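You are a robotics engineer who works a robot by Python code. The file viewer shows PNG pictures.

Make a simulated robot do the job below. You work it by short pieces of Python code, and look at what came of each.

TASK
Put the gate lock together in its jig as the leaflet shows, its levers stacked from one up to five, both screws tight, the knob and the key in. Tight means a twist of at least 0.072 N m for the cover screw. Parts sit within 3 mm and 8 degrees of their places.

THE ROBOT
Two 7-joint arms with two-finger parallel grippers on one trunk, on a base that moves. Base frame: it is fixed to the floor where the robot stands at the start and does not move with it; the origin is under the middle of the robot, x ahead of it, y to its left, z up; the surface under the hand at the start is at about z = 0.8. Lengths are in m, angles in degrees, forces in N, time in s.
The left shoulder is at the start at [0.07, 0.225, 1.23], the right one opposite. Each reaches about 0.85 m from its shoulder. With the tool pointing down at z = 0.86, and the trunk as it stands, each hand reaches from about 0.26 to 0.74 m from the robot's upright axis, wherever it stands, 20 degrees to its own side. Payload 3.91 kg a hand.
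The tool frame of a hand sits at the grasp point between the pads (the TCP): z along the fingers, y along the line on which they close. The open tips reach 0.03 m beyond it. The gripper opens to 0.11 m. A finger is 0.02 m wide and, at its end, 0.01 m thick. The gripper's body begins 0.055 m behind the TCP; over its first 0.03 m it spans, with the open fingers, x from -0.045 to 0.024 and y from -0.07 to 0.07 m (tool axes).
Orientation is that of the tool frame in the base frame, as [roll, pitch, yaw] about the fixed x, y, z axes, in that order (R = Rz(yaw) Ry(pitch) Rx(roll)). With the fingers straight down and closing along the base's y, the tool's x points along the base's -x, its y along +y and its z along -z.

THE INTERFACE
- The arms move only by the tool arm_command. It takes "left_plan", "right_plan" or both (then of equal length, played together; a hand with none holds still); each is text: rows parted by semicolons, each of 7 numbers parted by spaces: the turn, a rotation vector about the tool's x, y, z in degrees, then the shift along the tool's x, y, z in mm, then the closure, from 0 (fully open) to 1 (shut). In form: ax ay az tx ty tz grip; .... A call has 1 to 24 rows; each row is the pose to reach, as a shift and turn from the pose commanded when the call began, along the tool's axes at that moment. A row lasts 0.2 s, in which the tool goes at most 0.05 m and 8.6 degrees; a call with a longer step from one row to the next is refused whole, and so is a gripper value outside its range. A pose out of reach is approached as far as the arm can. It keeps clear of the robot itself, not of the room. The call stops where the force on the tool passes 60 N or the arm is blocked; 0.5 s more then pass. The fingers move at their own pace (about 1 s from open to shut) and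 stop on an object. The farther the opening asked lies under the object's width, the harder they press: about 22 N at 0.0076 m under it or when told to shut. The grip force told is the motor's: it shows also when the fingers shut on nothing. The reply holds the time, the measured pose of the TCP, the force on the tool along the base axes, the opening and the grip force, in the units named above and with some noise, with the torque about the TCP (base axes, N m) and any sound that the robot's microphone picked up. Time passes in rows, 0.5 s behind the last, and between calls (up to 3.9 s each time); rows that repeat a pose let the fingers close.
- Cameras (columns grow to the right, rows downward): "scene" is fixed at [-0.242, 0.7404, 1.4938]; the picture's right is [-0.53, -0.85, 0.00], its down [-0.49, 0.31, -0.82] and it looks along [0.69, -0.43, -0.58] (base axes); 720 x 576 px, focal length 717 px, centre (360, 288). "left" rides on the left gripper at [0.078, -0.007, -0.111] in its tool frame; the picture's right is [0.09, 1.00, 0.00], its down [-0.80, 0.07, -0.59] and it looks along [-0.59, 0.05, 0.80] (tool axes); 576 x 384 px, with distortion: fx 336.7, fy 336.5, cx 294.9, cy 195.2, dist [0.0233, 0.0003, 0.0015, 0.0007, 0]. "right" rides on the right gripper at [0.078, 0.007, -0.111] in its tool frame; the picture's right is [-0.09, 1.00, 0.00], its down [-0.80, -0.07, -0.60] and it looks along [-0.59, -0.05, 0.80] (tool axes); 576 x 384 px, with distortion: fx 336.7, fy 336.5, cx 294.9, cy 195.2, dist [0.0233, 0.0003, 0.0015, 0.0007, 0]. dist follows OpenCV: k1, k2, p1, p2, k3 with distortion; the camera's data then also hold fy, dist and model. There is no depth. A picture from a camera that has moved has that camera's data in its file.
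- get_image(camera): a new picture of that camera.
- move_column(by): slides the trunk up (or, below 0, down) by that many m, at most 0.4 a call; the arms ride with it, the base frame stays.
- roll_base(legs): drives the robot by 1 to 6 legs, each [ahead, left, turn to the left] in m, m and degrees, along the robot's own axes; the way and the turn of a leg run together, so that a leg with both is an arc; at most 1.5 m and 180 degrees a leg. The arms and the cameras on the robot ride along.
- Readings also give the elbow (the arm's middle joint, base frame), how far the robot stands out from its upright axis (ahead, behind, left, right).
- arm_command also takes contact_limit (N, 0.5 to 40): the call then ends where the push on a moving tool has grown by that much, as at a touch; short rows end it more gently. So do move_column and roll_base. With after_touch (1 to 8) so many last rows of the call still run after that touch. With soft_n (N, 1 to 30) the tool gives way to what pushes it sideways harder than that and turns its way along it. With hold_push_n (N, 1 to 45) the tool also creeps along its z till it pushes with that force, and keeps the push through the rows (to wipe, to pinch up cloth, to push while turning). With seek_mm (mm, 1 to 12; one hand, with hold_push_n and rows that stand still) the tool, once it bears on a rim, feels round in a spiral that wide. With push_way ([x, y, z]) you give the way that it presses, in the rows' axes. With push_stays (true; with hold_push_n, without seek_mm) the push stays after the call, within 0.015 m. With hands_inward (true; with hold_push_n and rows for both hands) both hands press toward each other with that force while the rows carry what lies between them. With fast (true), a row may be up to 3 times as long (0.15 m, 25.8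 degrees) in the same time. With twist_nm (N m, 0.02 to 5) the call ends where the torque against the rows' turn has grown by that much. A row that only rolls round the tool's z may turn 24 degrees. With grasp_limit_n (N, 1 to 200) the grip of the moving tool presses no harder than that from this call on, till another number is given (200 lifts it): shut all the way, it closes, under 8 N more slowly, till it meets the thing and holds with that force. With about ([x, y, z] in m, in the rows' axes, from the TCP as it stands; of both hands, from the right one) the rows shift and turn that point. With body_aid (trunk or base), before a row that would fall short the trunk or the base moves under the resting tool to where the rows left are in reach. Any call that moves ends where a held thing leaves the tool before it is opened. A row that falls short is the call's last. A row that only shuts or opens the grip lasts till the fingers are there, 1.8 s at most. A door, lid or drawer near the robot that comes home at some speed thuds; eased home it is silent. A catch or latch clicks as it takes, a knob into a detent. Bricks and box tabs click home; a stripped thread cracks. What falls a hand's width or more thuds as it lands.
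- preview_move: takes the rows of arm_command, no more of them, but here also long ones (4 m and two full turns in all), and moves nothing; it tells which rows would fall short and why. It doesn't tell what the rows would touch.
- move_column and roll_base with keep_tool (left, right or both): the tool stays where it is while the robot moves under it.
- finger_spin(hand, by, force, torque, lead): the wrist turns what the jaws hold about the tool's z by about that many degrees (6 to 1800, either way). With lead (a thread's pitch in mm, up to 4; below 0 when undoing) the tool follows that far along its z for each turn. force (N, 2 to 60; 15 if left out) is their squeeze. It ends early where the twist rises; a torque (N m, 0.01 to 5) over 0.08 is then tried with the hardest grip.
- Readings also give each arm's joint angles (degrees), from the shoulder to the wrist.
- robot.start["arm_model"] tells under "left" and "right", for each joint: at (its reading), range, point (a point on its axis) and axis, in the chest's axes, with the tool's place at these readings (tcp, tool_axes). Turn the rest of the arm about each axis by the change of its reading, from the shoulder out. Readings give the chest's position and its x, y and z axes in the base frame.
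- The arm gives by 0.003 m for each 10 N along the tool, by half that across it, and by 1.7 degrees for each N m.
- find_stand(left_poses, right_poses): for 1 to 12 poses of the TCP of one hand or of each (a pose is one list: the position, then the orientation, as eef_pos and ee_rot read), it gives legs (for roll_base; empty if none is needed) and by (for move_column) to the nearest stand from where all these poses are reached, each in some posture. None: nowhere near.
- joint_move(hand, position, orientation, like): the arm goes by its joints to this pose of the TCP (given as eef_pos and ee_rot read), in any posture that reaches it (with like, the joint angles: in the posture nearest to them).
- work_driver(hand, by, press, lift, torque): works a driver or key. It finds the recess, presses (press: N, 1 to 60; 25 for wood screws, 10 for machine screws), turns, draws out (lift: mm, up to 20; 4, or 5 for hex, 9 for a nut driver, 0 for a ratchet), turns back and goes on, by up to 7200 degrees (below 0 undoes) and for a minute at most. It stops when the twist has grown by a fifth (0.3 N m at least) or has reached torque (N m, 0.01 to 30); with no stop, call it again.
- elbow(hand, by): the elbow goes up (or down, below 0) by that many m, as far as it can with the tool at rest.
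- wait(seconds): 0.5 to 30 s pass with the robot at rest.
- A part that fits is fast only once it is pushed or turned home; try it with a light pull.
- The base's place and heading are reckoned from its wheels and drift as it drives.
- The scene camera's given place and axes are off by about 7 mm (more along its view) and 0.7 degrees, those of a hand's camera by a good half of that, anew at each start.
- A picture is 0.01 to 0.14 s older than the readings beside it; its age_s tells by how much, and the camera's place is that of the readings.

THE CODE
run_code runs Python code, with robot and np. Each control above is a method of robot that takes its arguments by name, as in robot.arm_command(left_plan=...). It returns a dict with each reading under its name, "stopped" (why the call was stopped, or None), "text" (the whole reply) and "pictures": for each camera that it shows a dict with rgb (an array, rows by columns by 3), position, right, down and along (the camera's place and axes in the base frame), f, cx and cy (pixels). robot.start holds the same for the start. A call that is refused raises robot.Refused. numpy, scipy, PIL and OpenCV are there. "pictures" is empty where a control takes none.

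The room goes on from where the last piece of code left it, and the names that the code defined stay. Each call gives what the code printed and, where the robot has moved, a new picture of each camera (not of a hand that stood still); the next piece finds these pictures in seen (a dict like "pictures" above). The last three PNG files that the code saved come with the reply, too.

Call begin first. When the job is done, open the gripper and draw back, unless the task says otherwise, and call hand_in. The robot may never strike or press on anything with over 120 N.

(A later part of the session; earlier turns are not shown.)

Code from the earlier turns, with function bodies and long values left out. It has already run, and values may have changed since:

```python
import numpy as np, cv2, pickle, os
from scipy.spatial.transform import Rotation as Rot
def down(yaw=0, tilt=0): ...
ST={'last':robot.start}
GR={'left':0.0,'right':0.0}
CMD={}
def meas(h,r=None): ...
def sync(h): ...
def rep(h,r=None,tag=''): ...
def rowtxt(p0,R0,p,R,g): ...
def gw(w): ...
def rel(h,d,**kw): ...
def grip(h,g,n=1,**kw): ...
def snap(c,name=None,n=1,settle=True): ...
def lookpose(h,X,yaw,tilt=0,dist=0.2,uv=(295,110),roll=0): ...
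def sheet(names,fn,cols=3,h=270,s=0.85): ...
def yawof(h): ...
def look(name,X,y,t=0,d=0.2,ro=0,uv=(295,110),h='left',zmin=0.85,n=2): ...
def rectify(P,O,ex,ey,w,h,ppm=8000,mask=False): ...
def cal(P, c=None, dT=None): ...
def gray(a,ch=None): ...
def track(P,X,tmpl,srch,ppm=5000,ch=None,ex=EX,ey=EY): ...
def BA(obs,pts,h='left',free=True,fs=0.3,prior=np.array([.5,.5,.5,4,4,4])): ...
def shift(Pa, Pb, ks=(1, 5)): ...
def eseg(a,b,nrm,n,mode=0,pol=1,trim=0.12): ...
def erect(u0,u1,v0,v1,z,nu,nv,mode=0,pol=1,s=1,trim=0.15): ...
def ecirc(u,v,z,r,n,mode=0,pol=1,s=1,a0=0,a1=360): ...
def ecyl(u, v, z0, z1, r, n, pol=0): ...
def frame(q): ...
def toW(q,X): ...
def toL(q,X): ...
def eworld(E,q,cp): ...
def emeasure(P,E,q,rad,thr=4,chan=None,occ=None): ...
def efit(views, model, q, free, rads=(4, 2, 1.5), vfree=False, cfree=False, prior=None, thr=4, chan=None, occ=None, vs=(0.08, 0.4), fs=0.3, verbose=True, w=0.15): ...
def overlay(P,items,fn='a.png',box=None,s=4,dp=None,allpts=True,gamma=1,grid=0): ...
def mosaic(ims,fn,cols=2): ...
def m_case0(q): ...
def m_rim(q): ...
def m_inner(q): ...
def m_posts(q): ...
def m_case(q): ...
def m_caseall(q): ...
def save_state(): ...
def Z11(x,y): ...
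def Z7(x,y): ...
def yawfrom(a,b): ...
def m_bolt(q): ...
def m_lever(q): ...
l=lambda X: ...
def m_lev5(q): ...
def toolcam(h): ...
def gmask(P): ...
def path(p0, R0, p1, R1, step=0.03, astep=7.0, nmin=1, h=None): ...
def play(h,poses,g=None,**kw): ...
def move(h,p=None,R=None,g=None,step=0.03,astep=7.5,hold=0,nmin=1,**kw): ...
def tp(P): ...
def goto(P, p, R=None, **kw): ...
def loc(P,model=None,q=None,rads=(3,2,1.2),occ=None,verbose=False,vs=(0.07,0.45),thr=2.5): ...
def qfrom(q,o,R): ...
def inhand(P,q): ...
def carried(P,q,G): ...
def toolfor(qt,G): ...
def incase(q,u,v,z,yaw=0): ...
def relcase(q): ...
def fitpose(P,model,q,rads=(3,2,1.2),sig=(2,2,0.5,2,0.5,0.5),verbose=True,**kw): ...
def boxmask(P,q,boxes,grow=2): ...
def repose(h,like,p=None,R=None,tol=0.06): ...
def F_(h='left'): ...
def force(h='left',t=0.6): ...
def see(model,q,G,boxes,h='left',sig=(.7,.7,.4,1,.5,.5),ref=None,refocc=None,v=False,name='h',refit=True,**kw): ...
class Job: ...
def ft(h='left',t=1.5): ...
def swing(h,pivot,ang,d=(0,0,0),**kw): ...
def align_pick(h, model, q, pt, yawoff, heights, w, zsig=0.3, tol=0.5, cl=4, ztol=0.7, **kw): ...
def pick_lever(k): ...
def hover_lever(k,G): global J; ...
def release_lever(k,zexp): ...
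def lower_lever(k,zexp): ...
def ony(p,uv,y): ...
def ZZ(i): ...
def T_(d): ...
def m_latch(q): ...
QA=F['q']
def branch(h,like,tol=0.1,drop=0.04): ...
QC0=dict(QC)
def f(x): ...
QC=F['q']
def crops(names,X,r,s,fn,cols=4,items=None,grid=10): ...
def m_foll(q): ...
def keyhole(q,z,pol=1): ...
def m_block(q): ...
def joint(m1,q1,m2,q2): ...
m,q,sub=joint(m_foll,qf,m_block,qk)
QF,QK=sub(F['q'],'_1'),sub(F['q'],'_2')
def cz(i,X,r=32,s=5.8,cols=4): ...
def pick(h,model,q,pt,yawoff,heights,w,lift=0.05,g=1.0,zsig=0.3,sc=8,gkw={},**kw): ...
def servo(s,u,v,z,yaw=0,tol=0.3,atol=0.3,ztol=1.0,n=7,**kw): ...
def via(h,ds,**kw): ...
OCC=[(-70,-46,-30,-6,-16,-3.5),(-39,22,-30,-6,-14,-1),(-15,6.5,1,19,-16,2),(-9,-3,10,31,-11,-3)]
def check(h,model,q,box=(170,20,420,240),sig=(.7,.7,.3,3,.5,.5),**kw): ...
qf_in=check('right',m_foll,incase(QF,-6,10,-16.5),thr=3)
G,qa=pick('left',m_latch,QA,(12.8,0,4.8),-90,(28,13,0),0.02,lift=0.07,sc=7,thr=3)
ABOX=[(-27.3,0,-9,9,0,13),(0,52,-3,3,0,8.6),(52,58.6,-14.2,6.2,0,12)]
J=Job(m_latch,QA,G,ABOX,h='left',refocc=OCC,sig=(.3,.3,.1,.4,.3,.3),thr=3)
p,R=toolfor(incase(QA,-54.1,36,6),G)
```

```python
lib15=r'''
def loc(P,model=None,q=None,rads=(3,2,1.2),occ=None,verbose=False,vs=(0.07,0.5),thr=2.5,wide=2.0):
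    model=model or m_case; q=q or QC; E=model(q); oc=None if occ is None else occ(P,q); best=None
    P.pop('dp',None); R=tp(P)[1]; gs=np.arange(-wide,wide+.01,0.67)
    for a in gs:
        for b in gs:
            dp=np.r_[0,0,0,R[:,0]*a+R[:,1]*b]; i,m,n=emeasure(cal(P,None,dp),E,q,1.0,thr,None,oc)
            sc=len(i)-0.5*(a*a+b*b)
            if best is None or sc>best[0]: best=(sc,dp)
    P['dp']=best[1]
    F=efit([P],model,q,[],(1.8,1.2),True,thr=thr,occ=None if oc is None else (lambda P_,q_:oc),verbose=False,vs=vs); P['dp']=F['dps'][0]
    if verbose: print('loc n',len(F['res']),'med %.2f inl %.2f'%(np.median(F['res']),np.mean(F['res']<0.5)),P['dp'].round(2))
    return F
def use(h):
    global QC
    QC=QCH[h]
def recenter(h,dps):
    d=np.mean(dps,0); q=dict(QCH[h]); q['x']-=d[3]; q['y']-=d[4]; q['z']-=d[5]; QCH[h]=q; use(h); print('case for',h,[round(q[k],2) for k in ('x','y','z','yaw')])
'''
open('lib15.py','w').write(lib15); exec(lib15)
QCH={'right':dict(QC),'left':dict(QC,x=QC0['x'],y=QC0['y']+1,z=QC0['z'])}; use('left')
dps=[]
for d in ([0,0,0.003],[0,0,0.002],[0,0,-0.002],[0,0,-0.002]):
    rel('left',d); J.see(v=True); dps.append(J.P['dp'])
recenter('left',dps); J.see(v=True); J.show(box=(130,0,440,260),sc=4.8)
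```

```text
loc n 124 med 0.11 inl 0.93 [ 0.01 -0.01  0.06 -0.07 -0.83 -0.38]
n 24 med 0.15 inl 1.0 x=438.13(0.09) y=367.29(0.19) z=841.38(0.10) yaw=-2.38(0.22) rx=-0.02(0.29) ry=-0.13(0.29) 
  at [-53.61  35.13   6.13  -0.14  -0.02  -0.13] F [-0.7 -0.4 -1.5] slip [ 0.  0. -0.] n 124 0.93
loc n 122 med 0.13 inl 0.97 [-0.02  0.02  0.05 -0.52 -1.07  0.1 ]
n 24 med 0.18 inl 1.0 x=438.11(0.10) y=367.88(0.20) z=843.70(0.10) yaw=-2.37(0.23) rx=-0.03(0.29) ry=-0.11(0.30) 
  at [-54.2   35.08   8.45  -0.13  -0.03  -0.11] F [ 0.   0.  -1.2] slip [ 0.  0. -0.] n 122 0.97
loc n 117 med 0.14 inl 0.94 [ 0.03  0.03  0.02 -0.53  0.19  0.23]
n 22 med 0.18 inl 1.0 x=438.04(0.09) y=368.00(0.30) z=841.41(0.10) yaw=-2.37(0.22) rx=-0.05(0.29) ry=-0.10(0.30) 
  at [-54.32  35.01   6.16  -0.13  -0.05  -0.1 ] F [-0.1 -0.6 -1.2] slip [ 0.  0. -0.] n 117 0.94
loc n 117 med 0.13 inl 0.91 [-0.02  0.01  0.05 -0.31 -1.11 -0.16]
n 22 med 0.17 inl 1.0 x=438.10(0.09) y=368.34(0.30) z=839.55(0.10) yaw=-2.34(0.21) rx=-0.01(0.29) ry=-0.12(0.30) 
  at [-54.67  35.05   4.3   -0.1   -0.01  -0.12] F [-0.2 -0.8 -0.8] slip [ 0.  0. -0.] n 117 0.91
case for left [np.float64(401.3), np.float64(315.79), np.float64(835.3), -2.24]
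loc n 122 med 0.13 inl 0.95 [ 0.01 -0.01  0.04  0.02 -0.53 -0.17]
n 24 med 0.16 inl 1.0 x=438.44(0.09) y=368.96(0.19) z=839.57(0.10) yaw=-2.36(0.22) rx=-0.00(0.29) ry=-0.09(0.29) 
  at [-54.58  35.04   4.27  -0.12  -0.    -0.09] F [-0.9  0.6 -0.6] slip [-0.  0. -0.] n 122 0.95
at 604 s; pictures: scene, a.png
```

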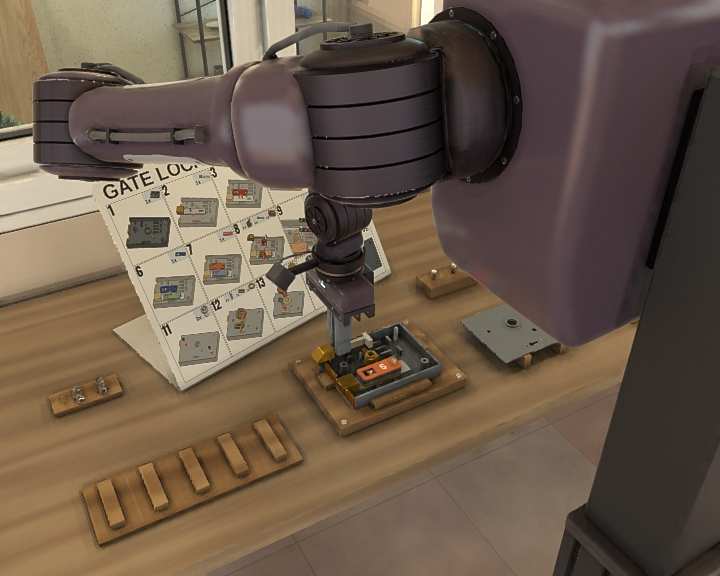

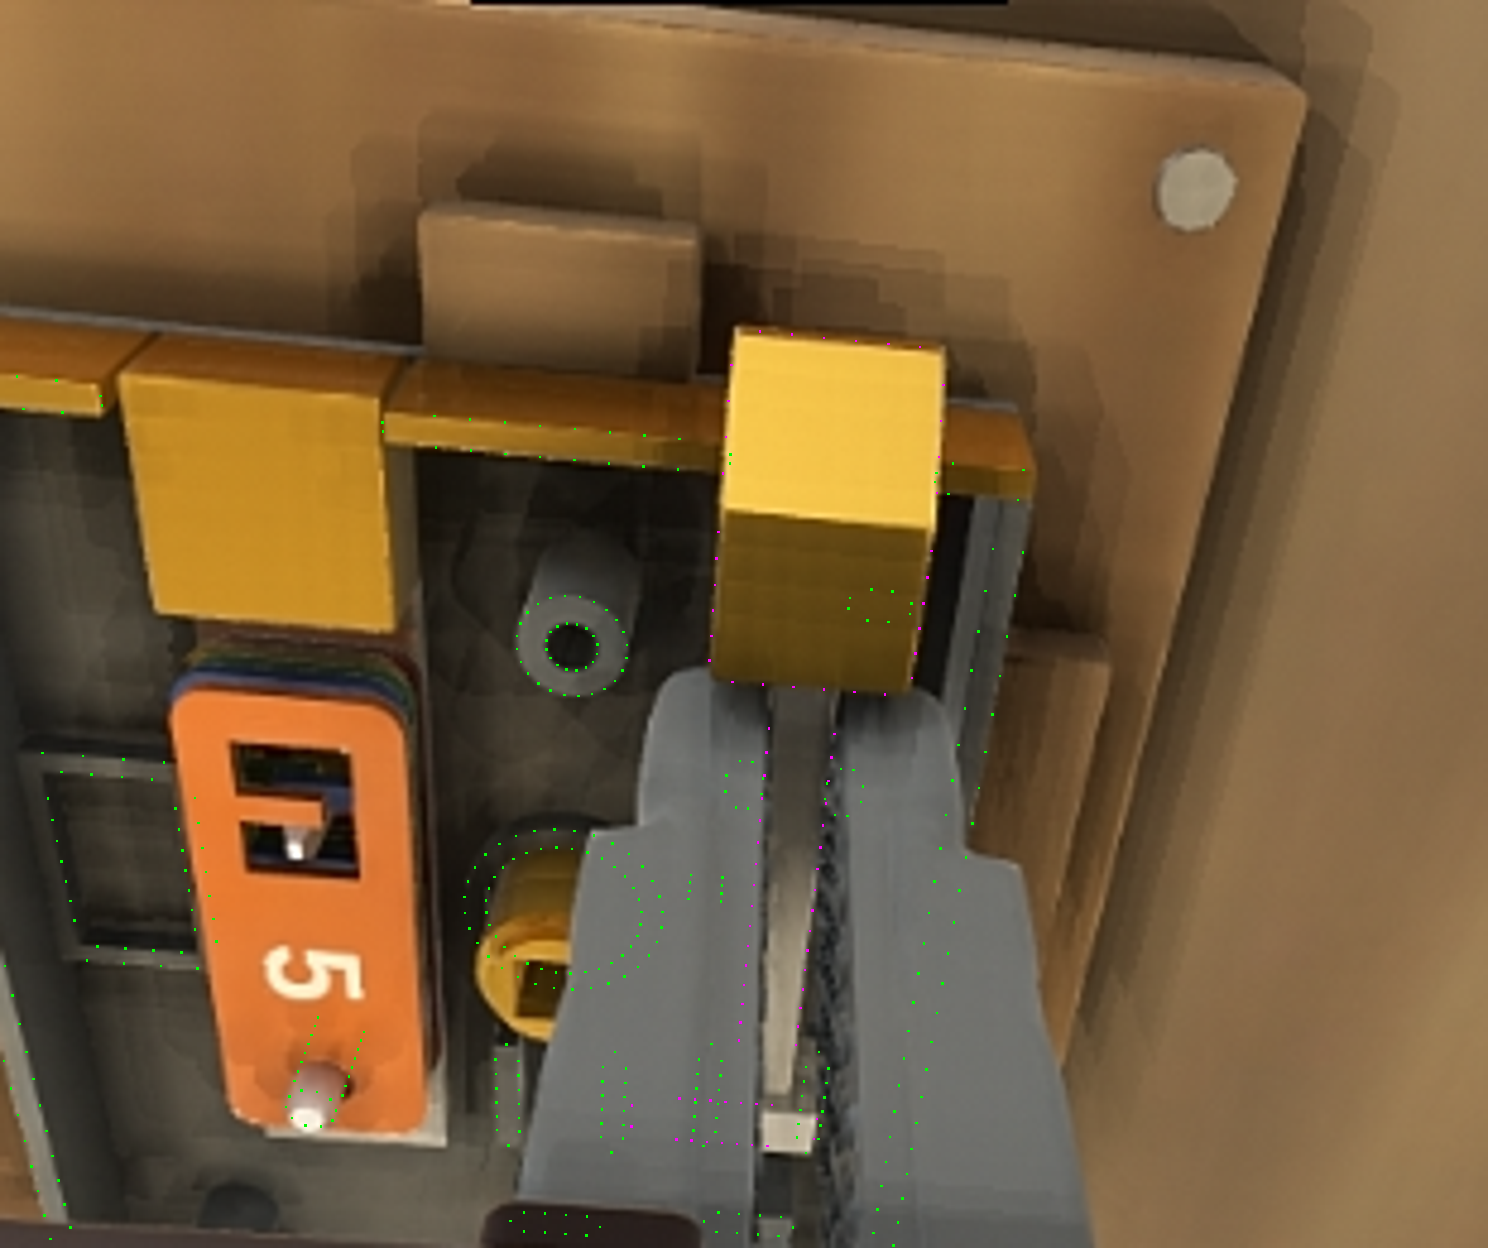

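```python
J.servo(-54.1,36,2.5,0,tol=0.3,atol=0.35,n=5)
r=J.go(-54.1,36,-2,rot=False,step=0.0008,contact_limit=3,hold=1); J.see()
if not r['stopped']:
    r=J.go(-54.1,36,-6,rot=False,step=0.0008,contact_limit=3,hold=1); J.see()
print(ft()); J.show(box=(130,0,440,260),sc=4.8)
```

```text
at [-54.28  35.88   3.08  -0.12   0.01  -0.12] F [ 0.8  0.6 -1.4] slip [ 0.  0. -0.] n 123 0.93
  at [-53.42  36.17  -2.74  -0.13  -0.02  -0.03] F [ 0.   0.7 -0.8] slip [ 0.  0. -0.] n 122 0.94
  at [-53.87  35.56  -5.66  -0.14   0.01  -0.06] F [ 0.  -0.6 -2.1] slip [ 0.  0. -0.] n 119 0.94
(array([ 0. ,  0.9, -0.5]), array([-0.01,  0.01,  0.  ]))
at 610 s; pictures: scene, left, a.png
```

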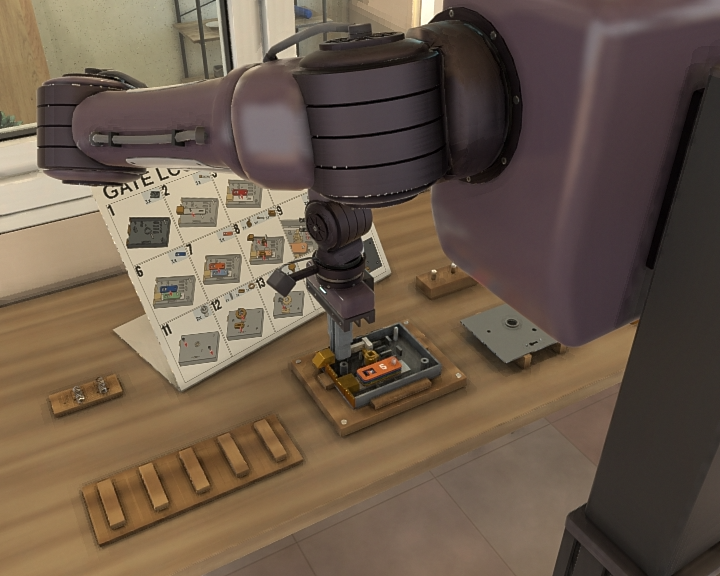

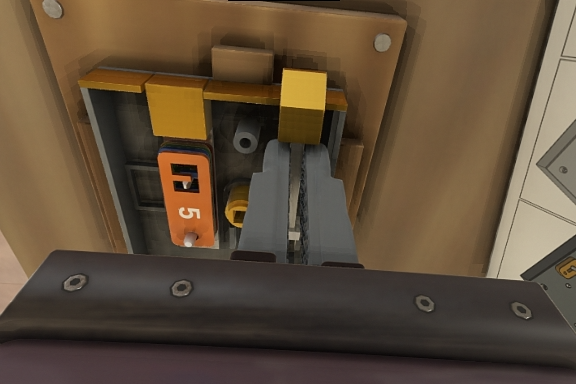

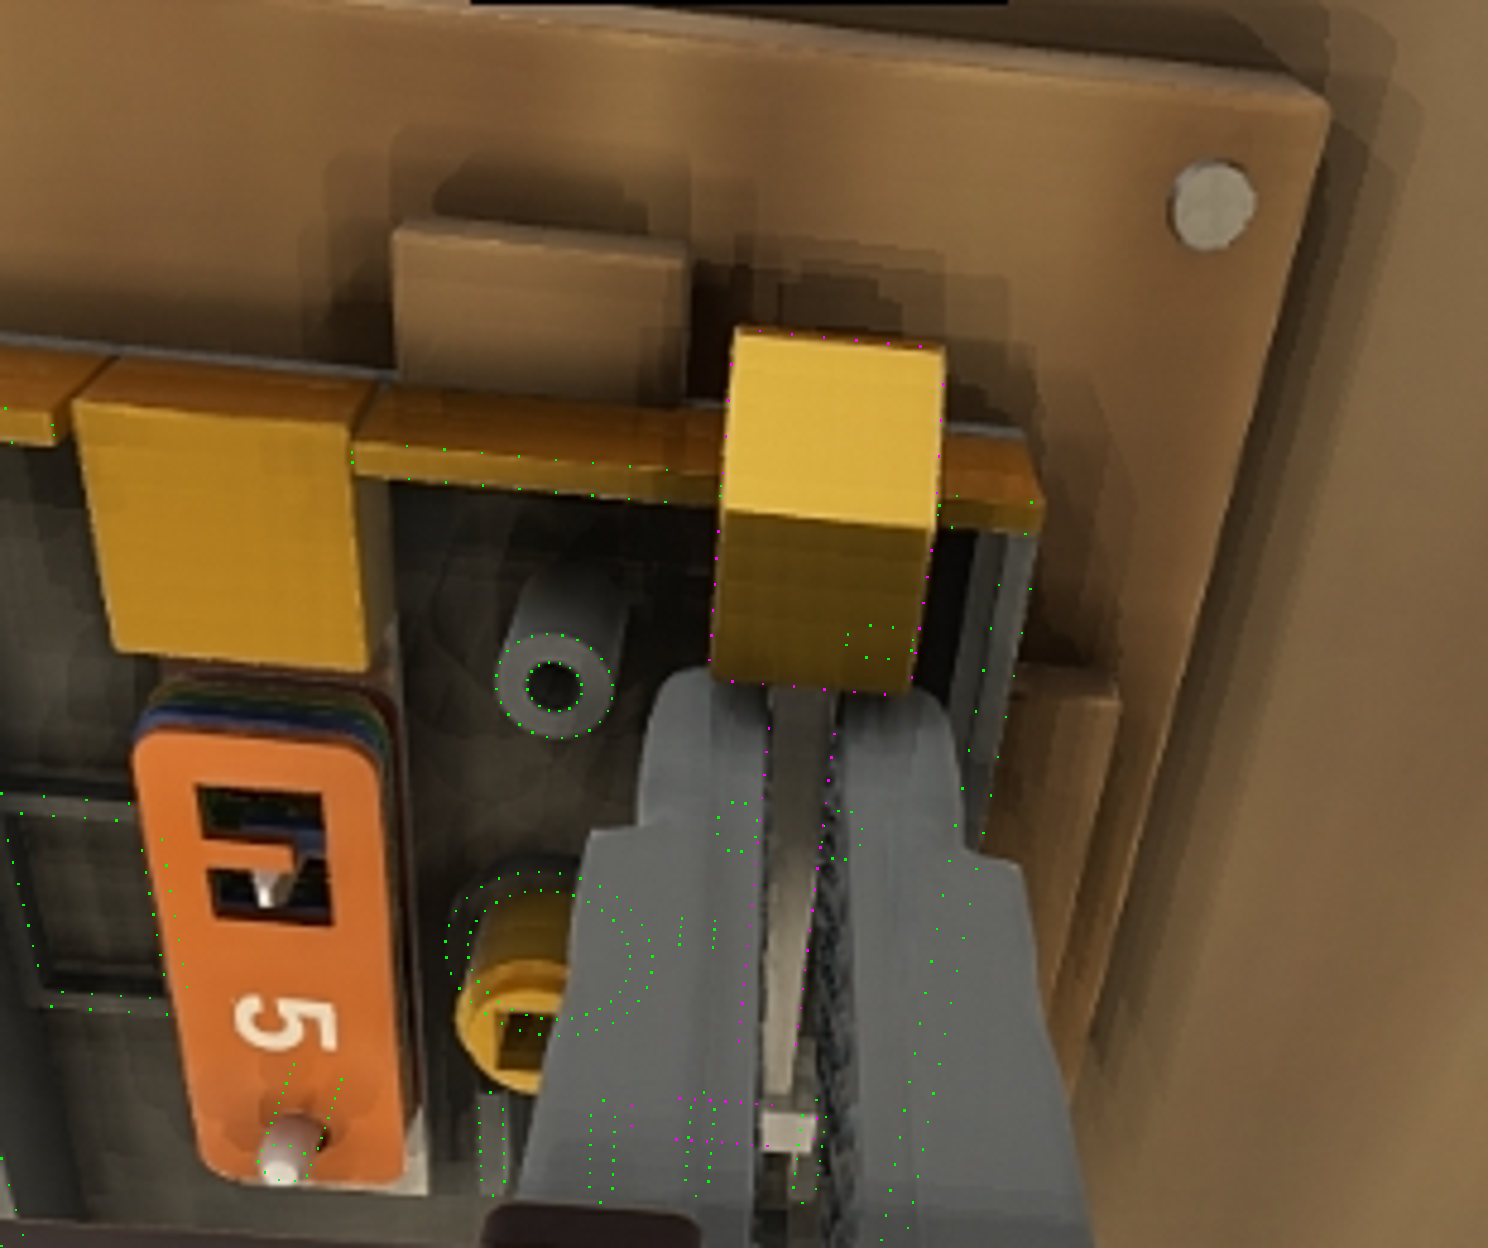

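```python
r=J.go(-54.3,35.95,-13,rot=False,step=0.0008,contact_limit=3,hold=1); J.see(); print(ft(t=2))
```

```text
stop: stopped in row 9 (left hand): the force on the tool changed by as much as was asked; the commanded pose now lies on the row's line, as far along as the tool got [-0.7, 1.0, 0.5]
  at [-54.57  36.13 -11.55  -0.13  -0.01  -0.09] F [-0.4  0.5  0.5] slip [-0.  0. -0.] n 114 0.95
(array([-0.6,  0.8,  0. ]), array([ 0.02, -0.02,  0.03]))
at 615 s; pictures: scene, left
```

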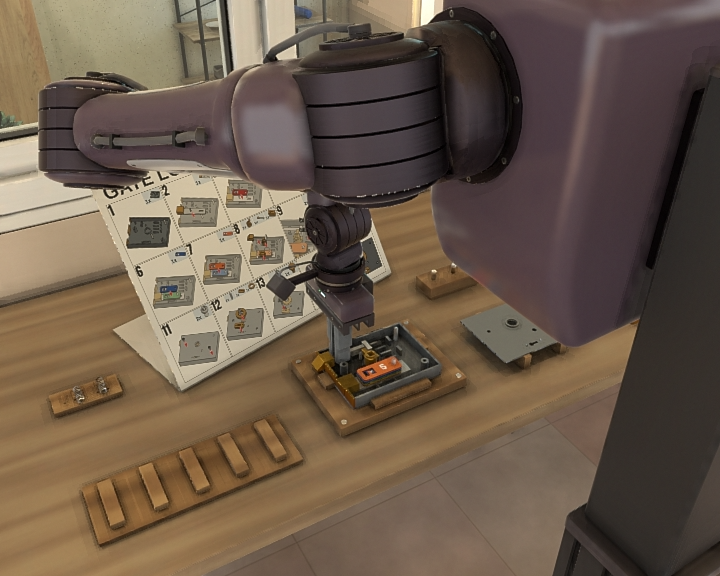

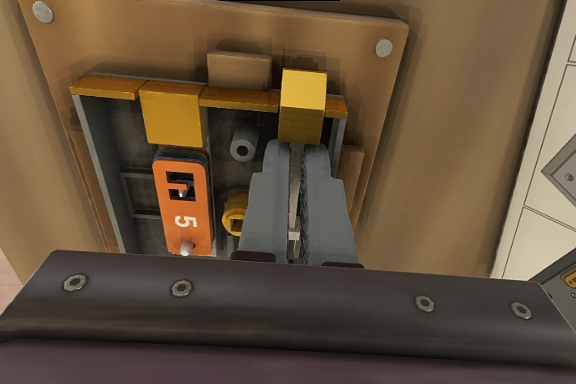

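```python
rel('left',[0,0,0.0006],hold=1); grip('left',gw(0.0096),n=2); print(ft()); rel('left',[0,0,0.012],step=0.003); rel('left',[0,0,0.03],step=0.01)
OCC=OCC+[(-81.3,-54,27,45,-16,-3.6),(-54,-2,33,39,-16,-8),(-2,4.5,22,42,-16,-4.5)]
grip('left',0.0); vs=[]
for i,(y,t) in enumerate([(0,10),(-180,5)]):
    P=look('k%d'%(4+i),toW(QC,[-15,25,-8]),y,t,0.185,uv=(295,125),zmin=0.856); loc(P,occ=lambda P_,q_:boxmask(P,QC,OCC,1),verbose=True); vs.append(P)
q=fitpose(vs,m_latch,incase(QA,-54.3,36,-16.5),sig=(1,1,2,3,2,2),thr=3); print(relcase(q))
qf_in=fitpose(vs,m_foll,incase(QF,-6,10,-16.5),sig=(1,1,1,5,2,2),thr=3); print(relcase(qf_in))
mosaic([overlay(P,[(m_latch,q),(m_foll,qf_in)],None,(150,40,450,200),4.8) for P in vs],'a.png',1)
```

```text
(array([ 0. ,  0.7, -0.7]), array([ 0.01, -0.02,  0.  ]))
k4 [0.4383 0.33   0.8873] [77.9, 24.9, -106.4, 103.0, -73.6, -5.7, 167.7] [0.0935, 0.261, 1.3043]
loc n 186 med 0.20 inl 0.95 [-0.04  0.05  0.15 -0.81 -0.05 -0.39]
k5 left hand would fall short: row 1 (row 1: joint 5, 7 at its end (1 is at the shoulder); short by 0.017 m and 170.0 degrees; another posture of the arm reaches the last pose; with body_aid the robot looks for a place from which the rows are in reach)
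Traceback (most recent call last):
  File "code74", line 6, in <module>
    P=look('k%d'%(4+i),toW(QC,[-15,25,-8]),y,t,0.185,uv=(295,125),zmin=0.856); loc(P,occ=lambda P_,q_:boxmask(P,QC,OCC,1),verbose=True); vs.append(P)
                                                                               ~~~^^^^^^^^^^^^^^^^^^^^^^^^^^^^^^^^^^^^^^^^^^^^^^^^^^^^^
  File "code74", line 6, in <lambda>
    P=look('k%d'%(4+i),toW(QC,[-15,25,-8]),y,t,0.185,uv=(295,125),zmin=0.856); loc(P,occ=lambda P_,q_:boxmask(P,QC,OCC,1),verbose=True); vs.append(P)
                                                                                                      ~~~~~~~^^^^^^^^^^^^
TypeError: 'NoneType' object is not subscriptable
at 626 s; pictures: scene, left
```

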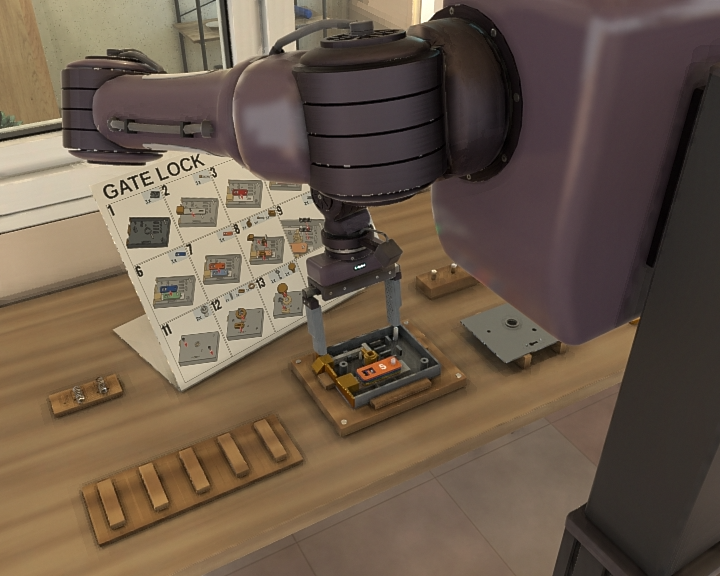

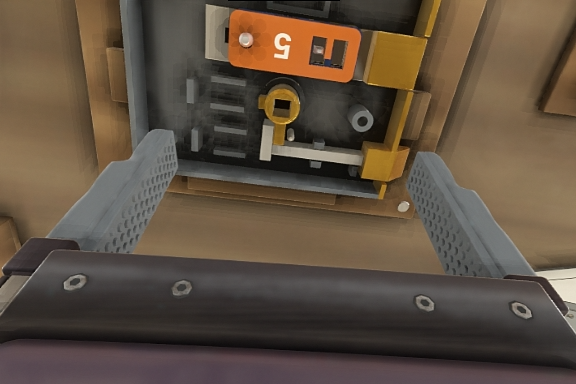

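```python
def prev(h,p,R):
    sync(h); p0,R0=CMD[h]; ps=path(p0,R0,np.array(p,float),R,0.1,60,1,h)
    if Rot.from_matrix(R0.T@R).magnitude()>np.radians(165) or len(ps)>3: ps=ps[:2]
    return robot.preview_move(**{h+'_plan':'; '.join(rowtxt(p0,R0,a,b,GR[h]) for a,b in ps)})['text']
move('left',meas('left')[0]+[0,0,0.01],down(-90))
P=look('k5',toW(QC,[-15,25,-8]),-180,5,0.185,uv=(295,125),zmin=0.856); loc(P,occ=lambda P_,q_:boxmask(P,QC,OCC,1),verbose=True); vs.append(P)
q=fitpose(vs,m_latch,incase(QA,-54.3,36,-16.5),rads=(4,3,2,1.2),sig=(1,1,2,3,2,2),thr=3); print(relcase(q))
qf_in=fitpose(vs,m_foll,incase(QF,-6,10,-16.5),sig=(1,1,1,5,2,2),thr=3); print(relcase(qf_in))
mosaic([overlay(P,[(m_latch,q),(m_foll,qf_in)],None,(150,50,450,200),4.8) for P in vs],'a.png',1)
```

```text
k5 [0.4204 0.3296 0.8868] [96.0, 16.0, -129.3, 117.7, -54.2, -16.5, 6.2] [0.0924, 0.2609, 1.3014]
loc n 200 med 0.11 inl 0.99 [ 0.01  0.04  0.14 -0.49 -0.49  0.07]
n 89 med 0.1 inl 0.96 x=439.13(0.16) y=369.53(0.08) z=819.77(0.14) yaw=-2.49(0.15) rx=-0.03(1.16) ry=-0.11(0.30) 
[-55.17  35.7  -15.53  -0.25  -0.03  -0.11]
n 74 med 0.15 inl 0.81 x=411.58(0.32) y=321.06(0.23) z=819.34(0.24) yaw=-1.01(0.65) rx=-1.38(1.05) ry=-0.85(0.90) 
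[ -5.67  10.06 -15.96   1.22  -1.38  -0.85]
at 632 s; pictures: scene, left, a.png
```

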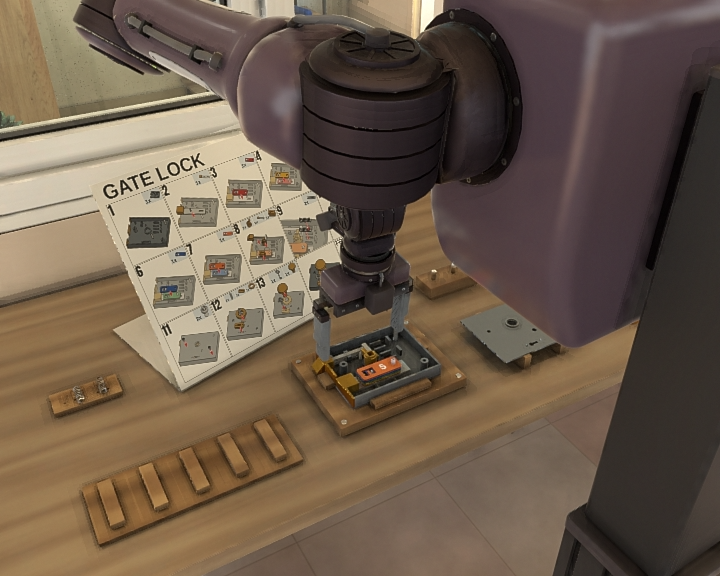

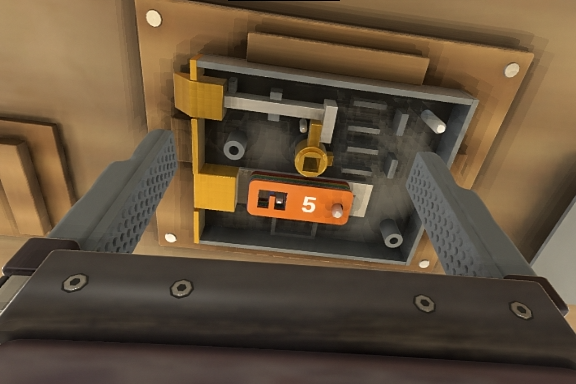

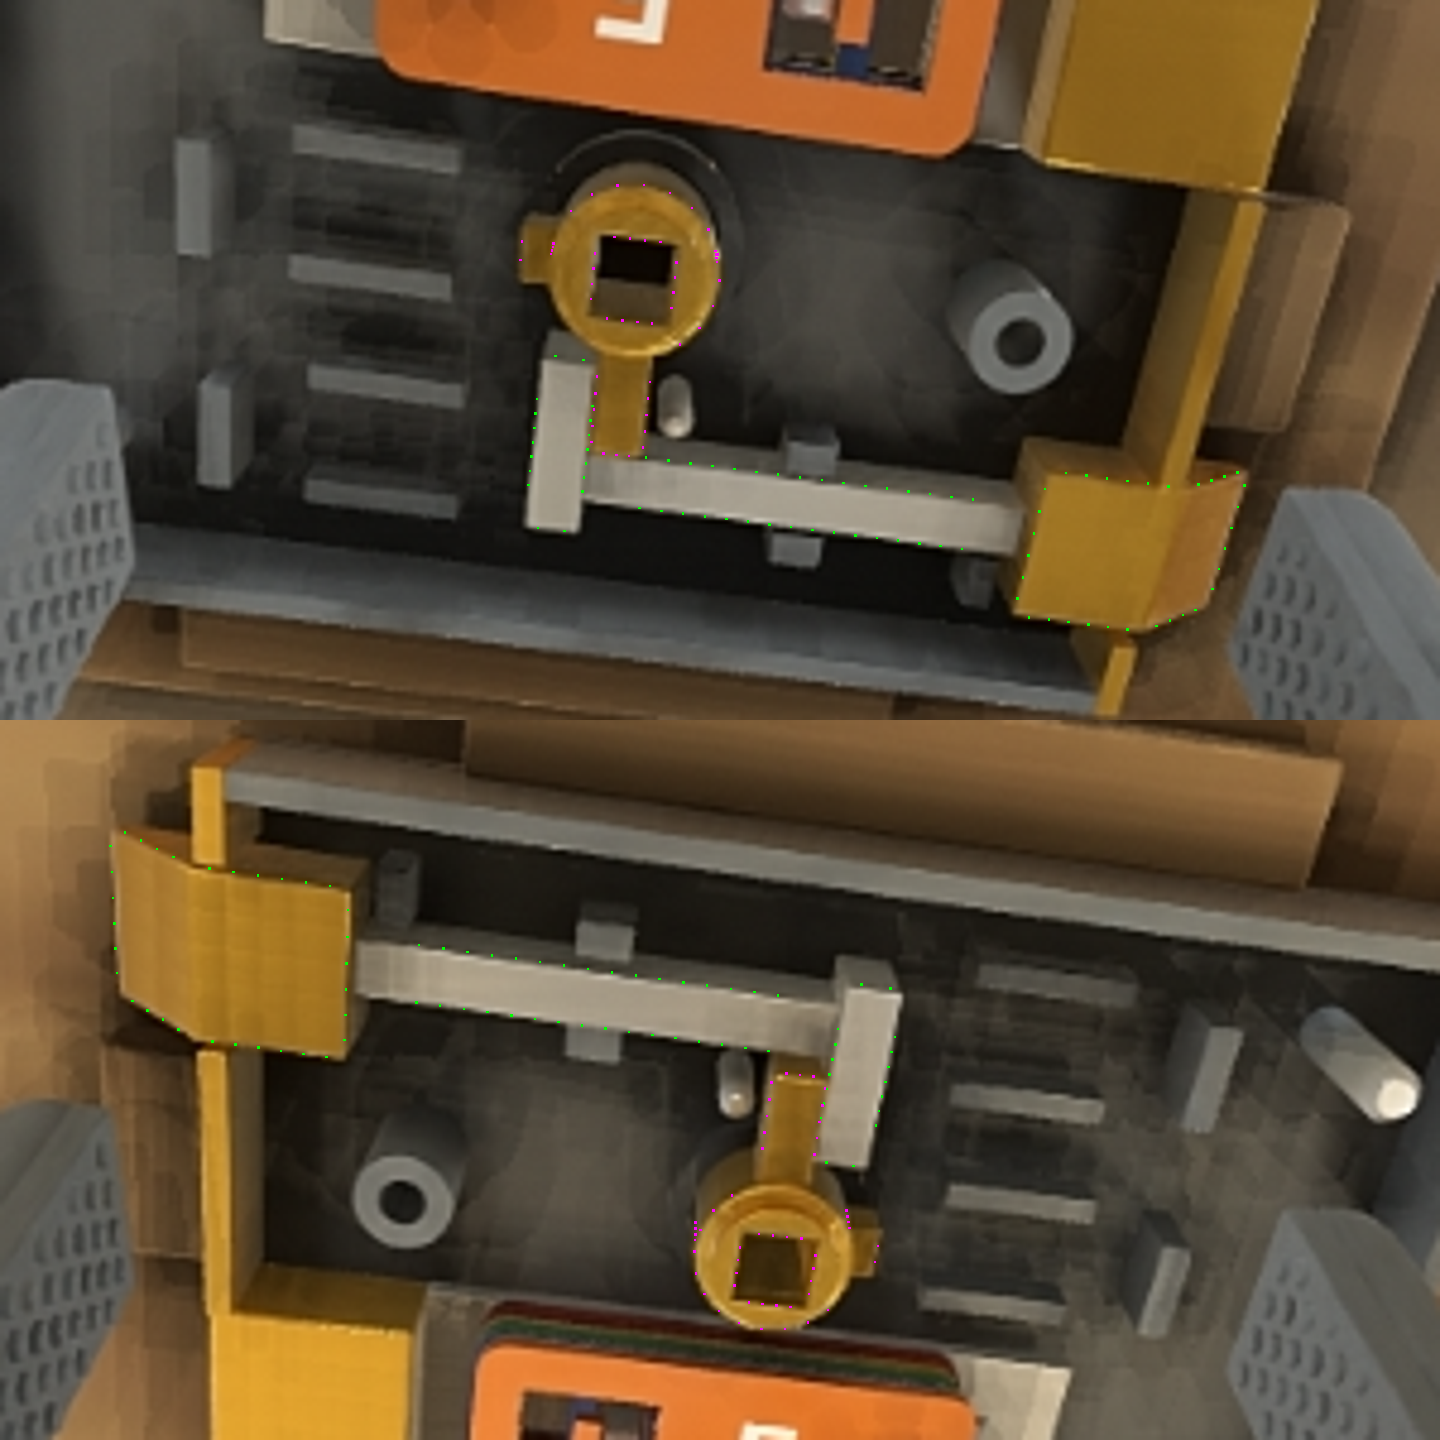

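```python
QCH['left']['yaw']-=0.14; QA_in=q; save_state()
rel('left',[0,0,0.05]); move('left',[0.45,0.55,0.95],down(-140)); move('left',[0.52,0.68,0.93],down(-90))
SP=np.array([0.582,0.69,0.812]); sn=[]
for i,(y,t,d,ro) in enumerate([(-90,0,.175,0),(-90,20,.175,0),(-90,-20,.18,0),(-45,0,.175,0),(0,0,.175,0),(0,-20,.18,0),(-135,10,.175,0),(-180,15,.175,0)]):
    if look('s%d'%(i+1),SP,y,t,d,ro,uv=(295,120),zmin=0.838) is not None: sn.append('s%d'%(i+1))
crops(sn,SP,85,2.2,'a.png',grid=20)
```

```text
s1 [0.5827 0.6821 0.868 ] [89.7, 55.2, -124.9, 75.7, -55.9, 7.8, 23.0] [0.0925, 0.2623, 1.2998]
s2 [0.5827 0.6658 0.8696] [88.4, 46.7, -123.9, 79.9, -66.7, -11.8, 35.9] [0.0926, 0.2621, 1.3003]
s3 [0.5826 0.7029 0.8696] [81.9, 58.8, -117.4, 61.6, -53.9, 31.7, 8.5] [0.0943, 0.2612, 1.2999]
s4 [0.5881 0.685  0.868 ] [81.2, 57.1, -110.5, 72.6, -61.7, 3.3, 62.2] [0.0928, 0.2617, 1.299]
s5 [0.5899 0.6907 0.868 ] [76.6, 57.1, -102.6, 69.6, -65.4, 1.3, 103.7] [0.0941, 0.2619, 1.3003]
s6 [0.5691 0.6906 0.8696] [69.4, 76.4, -101.4, 94.7, -39.0, -12.6, 103.3] [0.0925, 0.2626, 1.3005]
s7 [0.571  0.678  0.8693] [88.2, 61.0, -122.4, 86.6, -52.7, -8.3, -18.6] [0.0922, 0.2614, 1.3083]
s8 [0.5617 0.6893 0.8696] [91.2, 70.6, -128.1, 92.2, -38.9, -6.5, -69.7] [0.0922, 0.2615, 1.3083]
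at 656 s; pictures: scene, left, a.png
```

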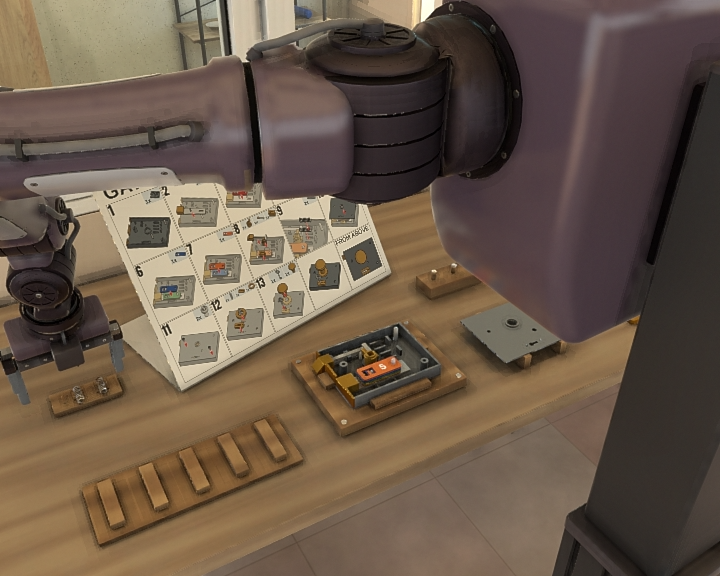

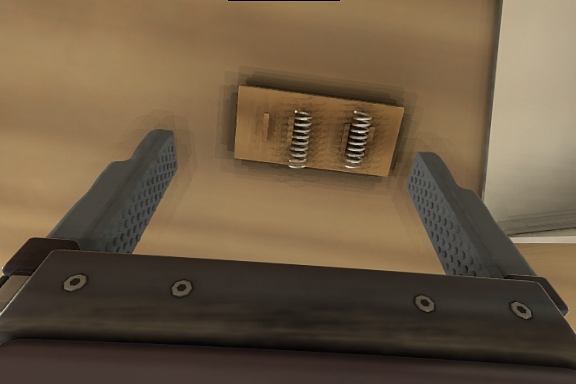

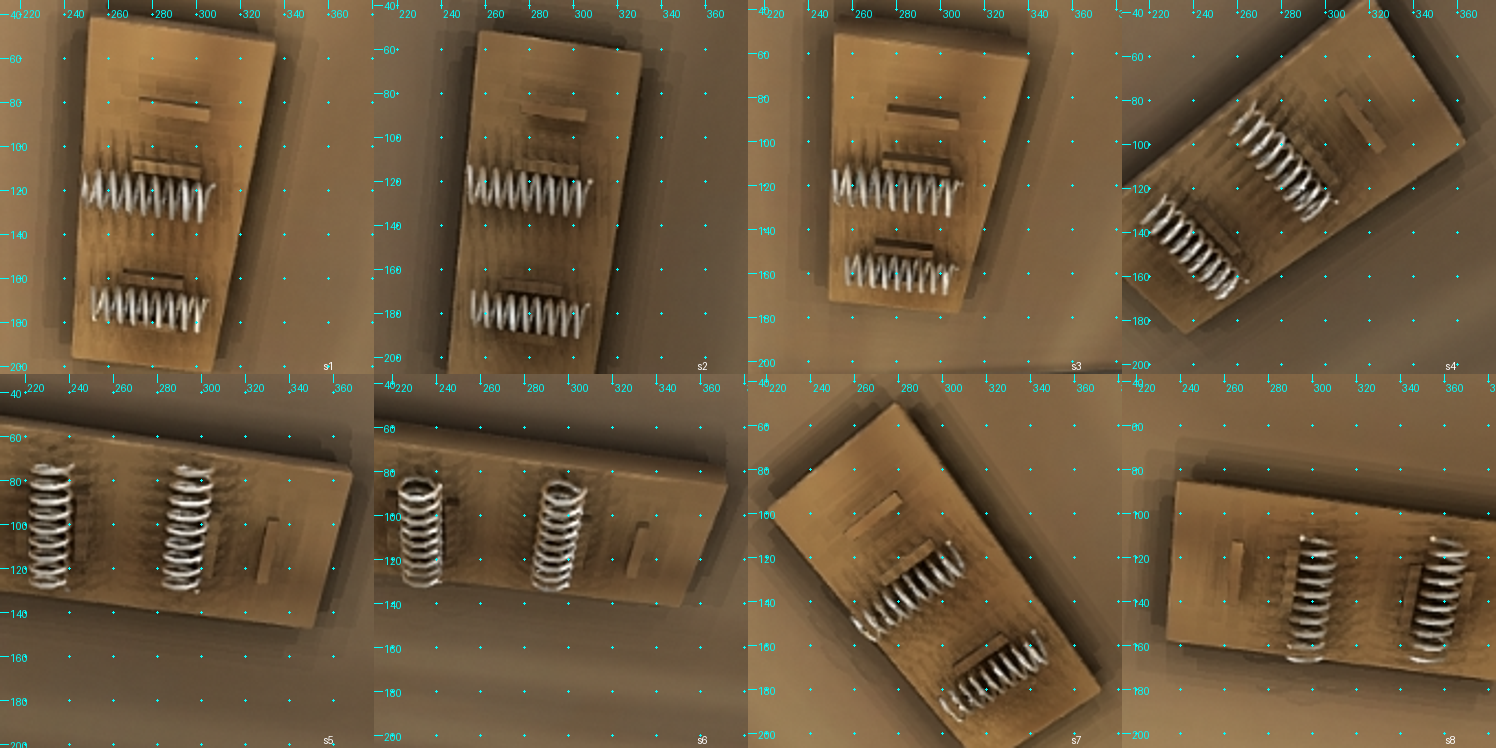

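```python
move('left',[0.55,0.69,0.93],down(-120))
use('right'); sync('right')
move('right',[0.60,-0.09,0.96],down(130),g=gw(0.036)); move('right',toW(QK,[0,1,90]),down(QK['yaw']))
G,qk=pick('right',m_block,QK,(0,1.0,11.5),0,(28,12,0),0.034,lift=0.09,sc=10,thr=3)
```

```text
tips [ 1.22 -2.04 28.14] yaw -0.62 obj 683.4 -123.4 799.5 116.9 [-1.1  0.2  0.7]
  tips [ 0.67 -1.03 10.97] yaw -0.02 obj 683.2 -124.4 799.5 116.7 [-0.2  0.5 -0.5]
  tips [-0.31  0.03 11.96] yaw 0.72 obj 682.6 -123.4 799.5 116.3 [-0.5  0.  -0.8]
  tips [-0.62  0.25 -0.45] yaw 0.09 obj 682.7 -123.3 799.5 116.4 [-0.4 -0.8  0.5]
  tips [ 0.05  0.65 -0.12] yaw -0.52 obj 682.5 -124.7 799.5 116.5 [ 0.3 -0.6  0.1]
  tips [ 0.25 -1.46  0.58] yaw -0.02 obj 683.0 -123.3 799.5 116.5 [ 0.3  0.7 -0.8]
 right pos [0.6821, -0.1236, 0.8413] rot [179.8, 0.4, -63.5] F [1.0, -1.1, -0.3] T [-0.02, -0.03, 0.01] w 0.0232 gf 21.7 stop None {}
n 25 med 0.06 inl 1.0 x=682.35(0.22) y=-122.01(0.22) z=889.78(0.20) yaw=116.87(0.82) rx=0.15(0.66) ry=0.09(0.65) 
[-0.1773  0.1188 42.0815] [-0.4943  0.1856 42.0717] [-0.5133  0.1951 42.0682] [0.1232 0.0013 0.3327]
 right pos [0.6826, -0.1229, 0.9321] rot [179.8, 0.4, -63.5] F [-0.3, -0.2, -1.1] T [-0.01, 0.0, 0.02] w 0.0232 gf 22.1 stop None {}
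at 675 s; pictures: scene, right, left, b.png
```

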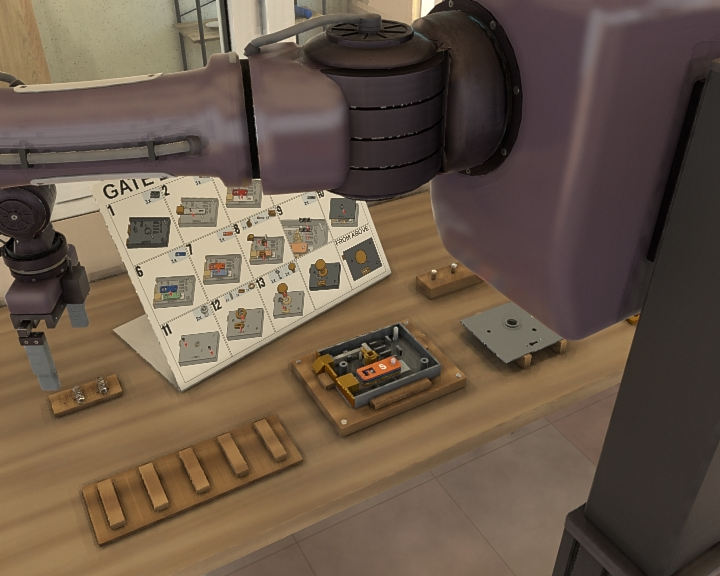

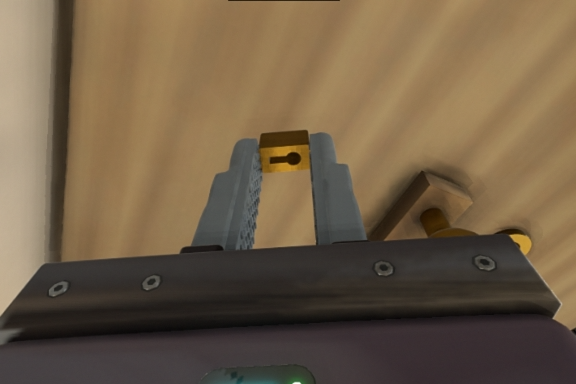

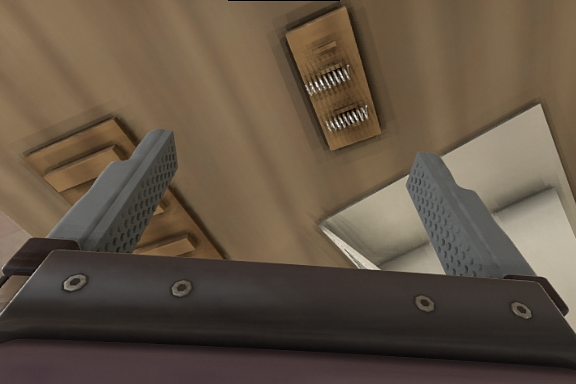

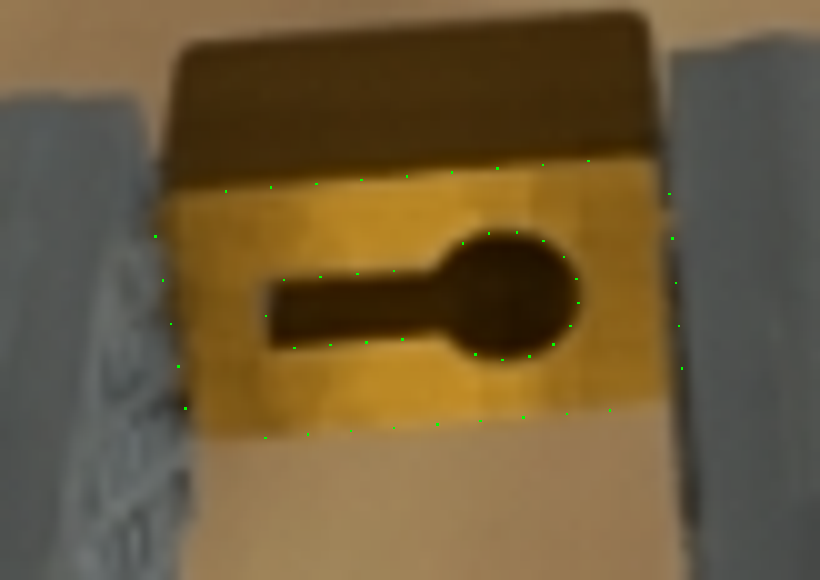

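```python
qt=dict(QK,x=450,y=-120,z=799.5,yaw=250,rx=0,ry=0); p,R=toolfor(qt,G)
move('right',[0.60,-0.13,0.94],down(170)); move('right',[p[0],p[1],0.94],R); move('right',p+[0,0,0.006],R,step=0.015)
r=rel('right',[0,0,-0.009],step=0.001,contact_limit=3); print(r['stopped']); 
P=snap('right','h',2); qk=fitpose(P,m_block,carried(P,QK,G),thr=3)
grip('right',gw(0.034)); rel('right',[0,0,0.05],step=0.01)
qk.update(z=799.6,rx=0,ry=0)
move('right',toW(qk,[0,1,80]),down(160)); move('right',toW(qk,[0,1,75]),down(qk['yaw']-180))
P,qk,ok=align_pick('right',m_block,qk,(0,1.1,11.3),-180,(28,12,0),0.034,tol=0.35,thr=3)
```

```text
stopped in row 9 (right hand): the force on the tool changed by as much as was asked; the commanded pose now lies on the row's line, as far along as the tool got
n 30 med 0.1 inl 0.97 x=448.66(0.24) y=-120.53(0.31) z=798.94(0.49) yaw=-110.04(0.93) rx=-0.07(0.48) ry=0.02(0.49) 
  tips [-0.84 -0.6  29.45] yaw 0.57 obj 448.8 -120.7 799.6 -110.4 [ 0.8  0.4 -0.6]
  tips [ 0.61 -0.73 12.05] yaw 0.25 obj 448.8 -121.0 799.6 -110.6 [-0.5  0.5  0.5]
  tips [-0.8   0.31 12.58] yaw 0.22 obj 448.6 -120.3 799.6 -110.6 [-0.3  0.1 -0.1]
  tips [-0.1   0.48 11.98] yaw -0.22 obj 448.2 -119.7 799.6 -110.6 [-0.3 -0.4  0.9]
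  tips [ 0.1  -0.51 -1.07] yaw -0.00 obj 448.5 -120.4 799.6 -110.8 [ 0.4 -0.2 -0.1]
  tips [-0.4  -0.37 -0.12] yaw 0.40 obj 449.1 -120.6 799.6 -110.8 [0.1 0.2 0.4]
  tips [-0.13 -0.74 -0.19] yaw -0.07 obj 448.5 -121.1 799.6 -110.7 [ 0.1 -0.4 -0.1]
at 702 s; pictures: scene, right
```

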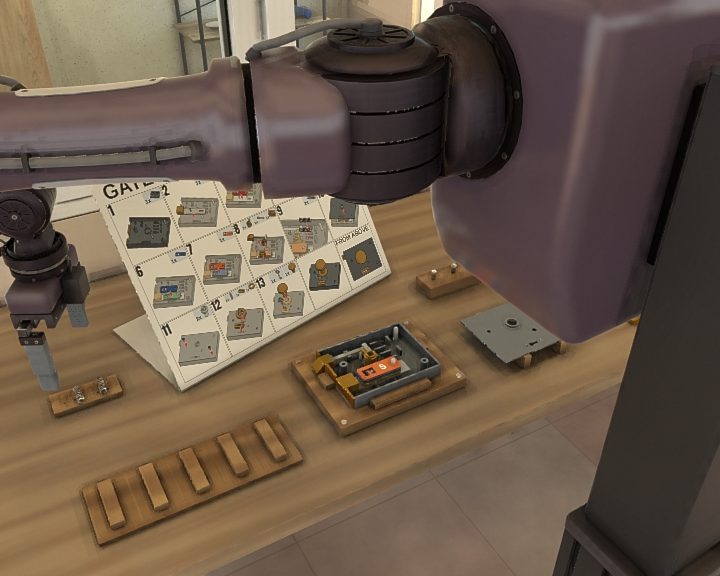

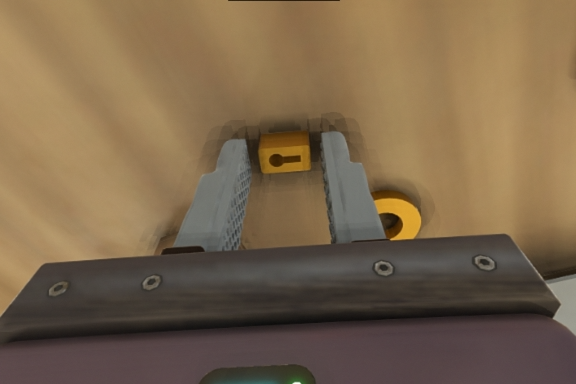

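```python
Vb=frame(qk)[1][:,1]
for i in range(4):
    rel('right',Vb*0.00045,hold=1); P=snap('right','h',2); qk=fitpose(P,m_block,dict(qk,z=799.6,rx=0,ry=0),sig=(3,3,.3,3,.15,.15),thr=3,verbose=False); e=toL(qk,tp(P)[0]); print(e)
    if e[1]>0.6: break
G0=inhand(P,qk); grip('right',1.0); rel('right',[0,0,0.012],step=0.004); rel('right',[0,0,0.08],step=0.02)
P=snap('right','h',2); q1=fitpose(P,m_block,carried(P,qk,G0),sig=(1,1,.2,2,.5,.5),thr=3); G=inhand(P,q1); print(G[0]*1000); rep('right')
KBOX=[(-12,12,-6.9,6.9,0,15.2)]
J=Job(m_block,QK,G,KBOX,h='right',refocc=OCC,sig=(.3,.3,.1,.5,.3,.3),thr=3)
move('right',[0.42,0.05,0.95],down(150))
p,R=toolfor(incase(QK,-8,-42,7),G); move('right',p+[0,0,0.03],R); move('right',p,R,step=0.01); J.see(v=True)
J.servo(-8,-42,2.5,0,tol=0.3,atol=0.5,n=5); J.show(box=(150,0,440,250),sc=5)
```

```text
[ 0.3863  1.3988 42.1616]
n 26 med 0.11 inl 1.0 x=449.09(0.20) y=-121.57(0.19) z=892.31(0.20) yaw=-110.85(1.15) rx=0.06(0.49) ry=0.47(0.49) 
[-1.5111  0.0631 42.1548]
 right pos [0.4468, -0.1226, 0.9347] rot [-179.5, 0.1, -110.8] F [-0.1, -1.0, -0.4] T [0.01, -0.04, 0.0] w 0.0228 gf 21.9 stop None {}
loc n 169 med 0.14 inl 1.00 [ 0.03  0.03  0.19 -0.82 -0.29 -0.16]
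n 21 med 0.11 inl 0.9 x=358.74(0.13) y=324.30(0.16) z=841.79(0.10) yaw=-1.95(0.48) rx=0.06(0.29) ry=0.21(0.29) 
  at [ -7.52 -44.1    7.11   0.29   0.06   0.21] F [-0.5 -0.1  0. ] slip [0. 0. 0.] n 169 1.00
  at [ -7.79 -41.69   2.53   0.31   0.12   0.19] F [ 0.2  0.3 -0.3] slip [0.1 0.  0. ] n 176 1.00
  at [ -6.93 -41.78   2.6    0.25   0.12   0.23] F [-0.4 -0.3  0.3] slip [0. 0. 0.] n 174 1.00
  at [ -8.36 -41.89   2.62   0.3    0.16   0.22] F [-0.3 -0.2 -0.2] slip [0.1 0.  0. ] n 174 0.99
  at [ -8.31 -41.78   2.63   0.28   0.16   0.22] F [ 0.2 -0.6  0.5] slip [0.1 0.  0. ] n 174 0.99
  at [ -8.33 -41.8    2.64   0.29   0.16   0.22] F [ 0.  -0.4  0.4] slip [0.1 0.  0. ] n 174 0.99
at 719 s; pictures: scene, right, a.png
```

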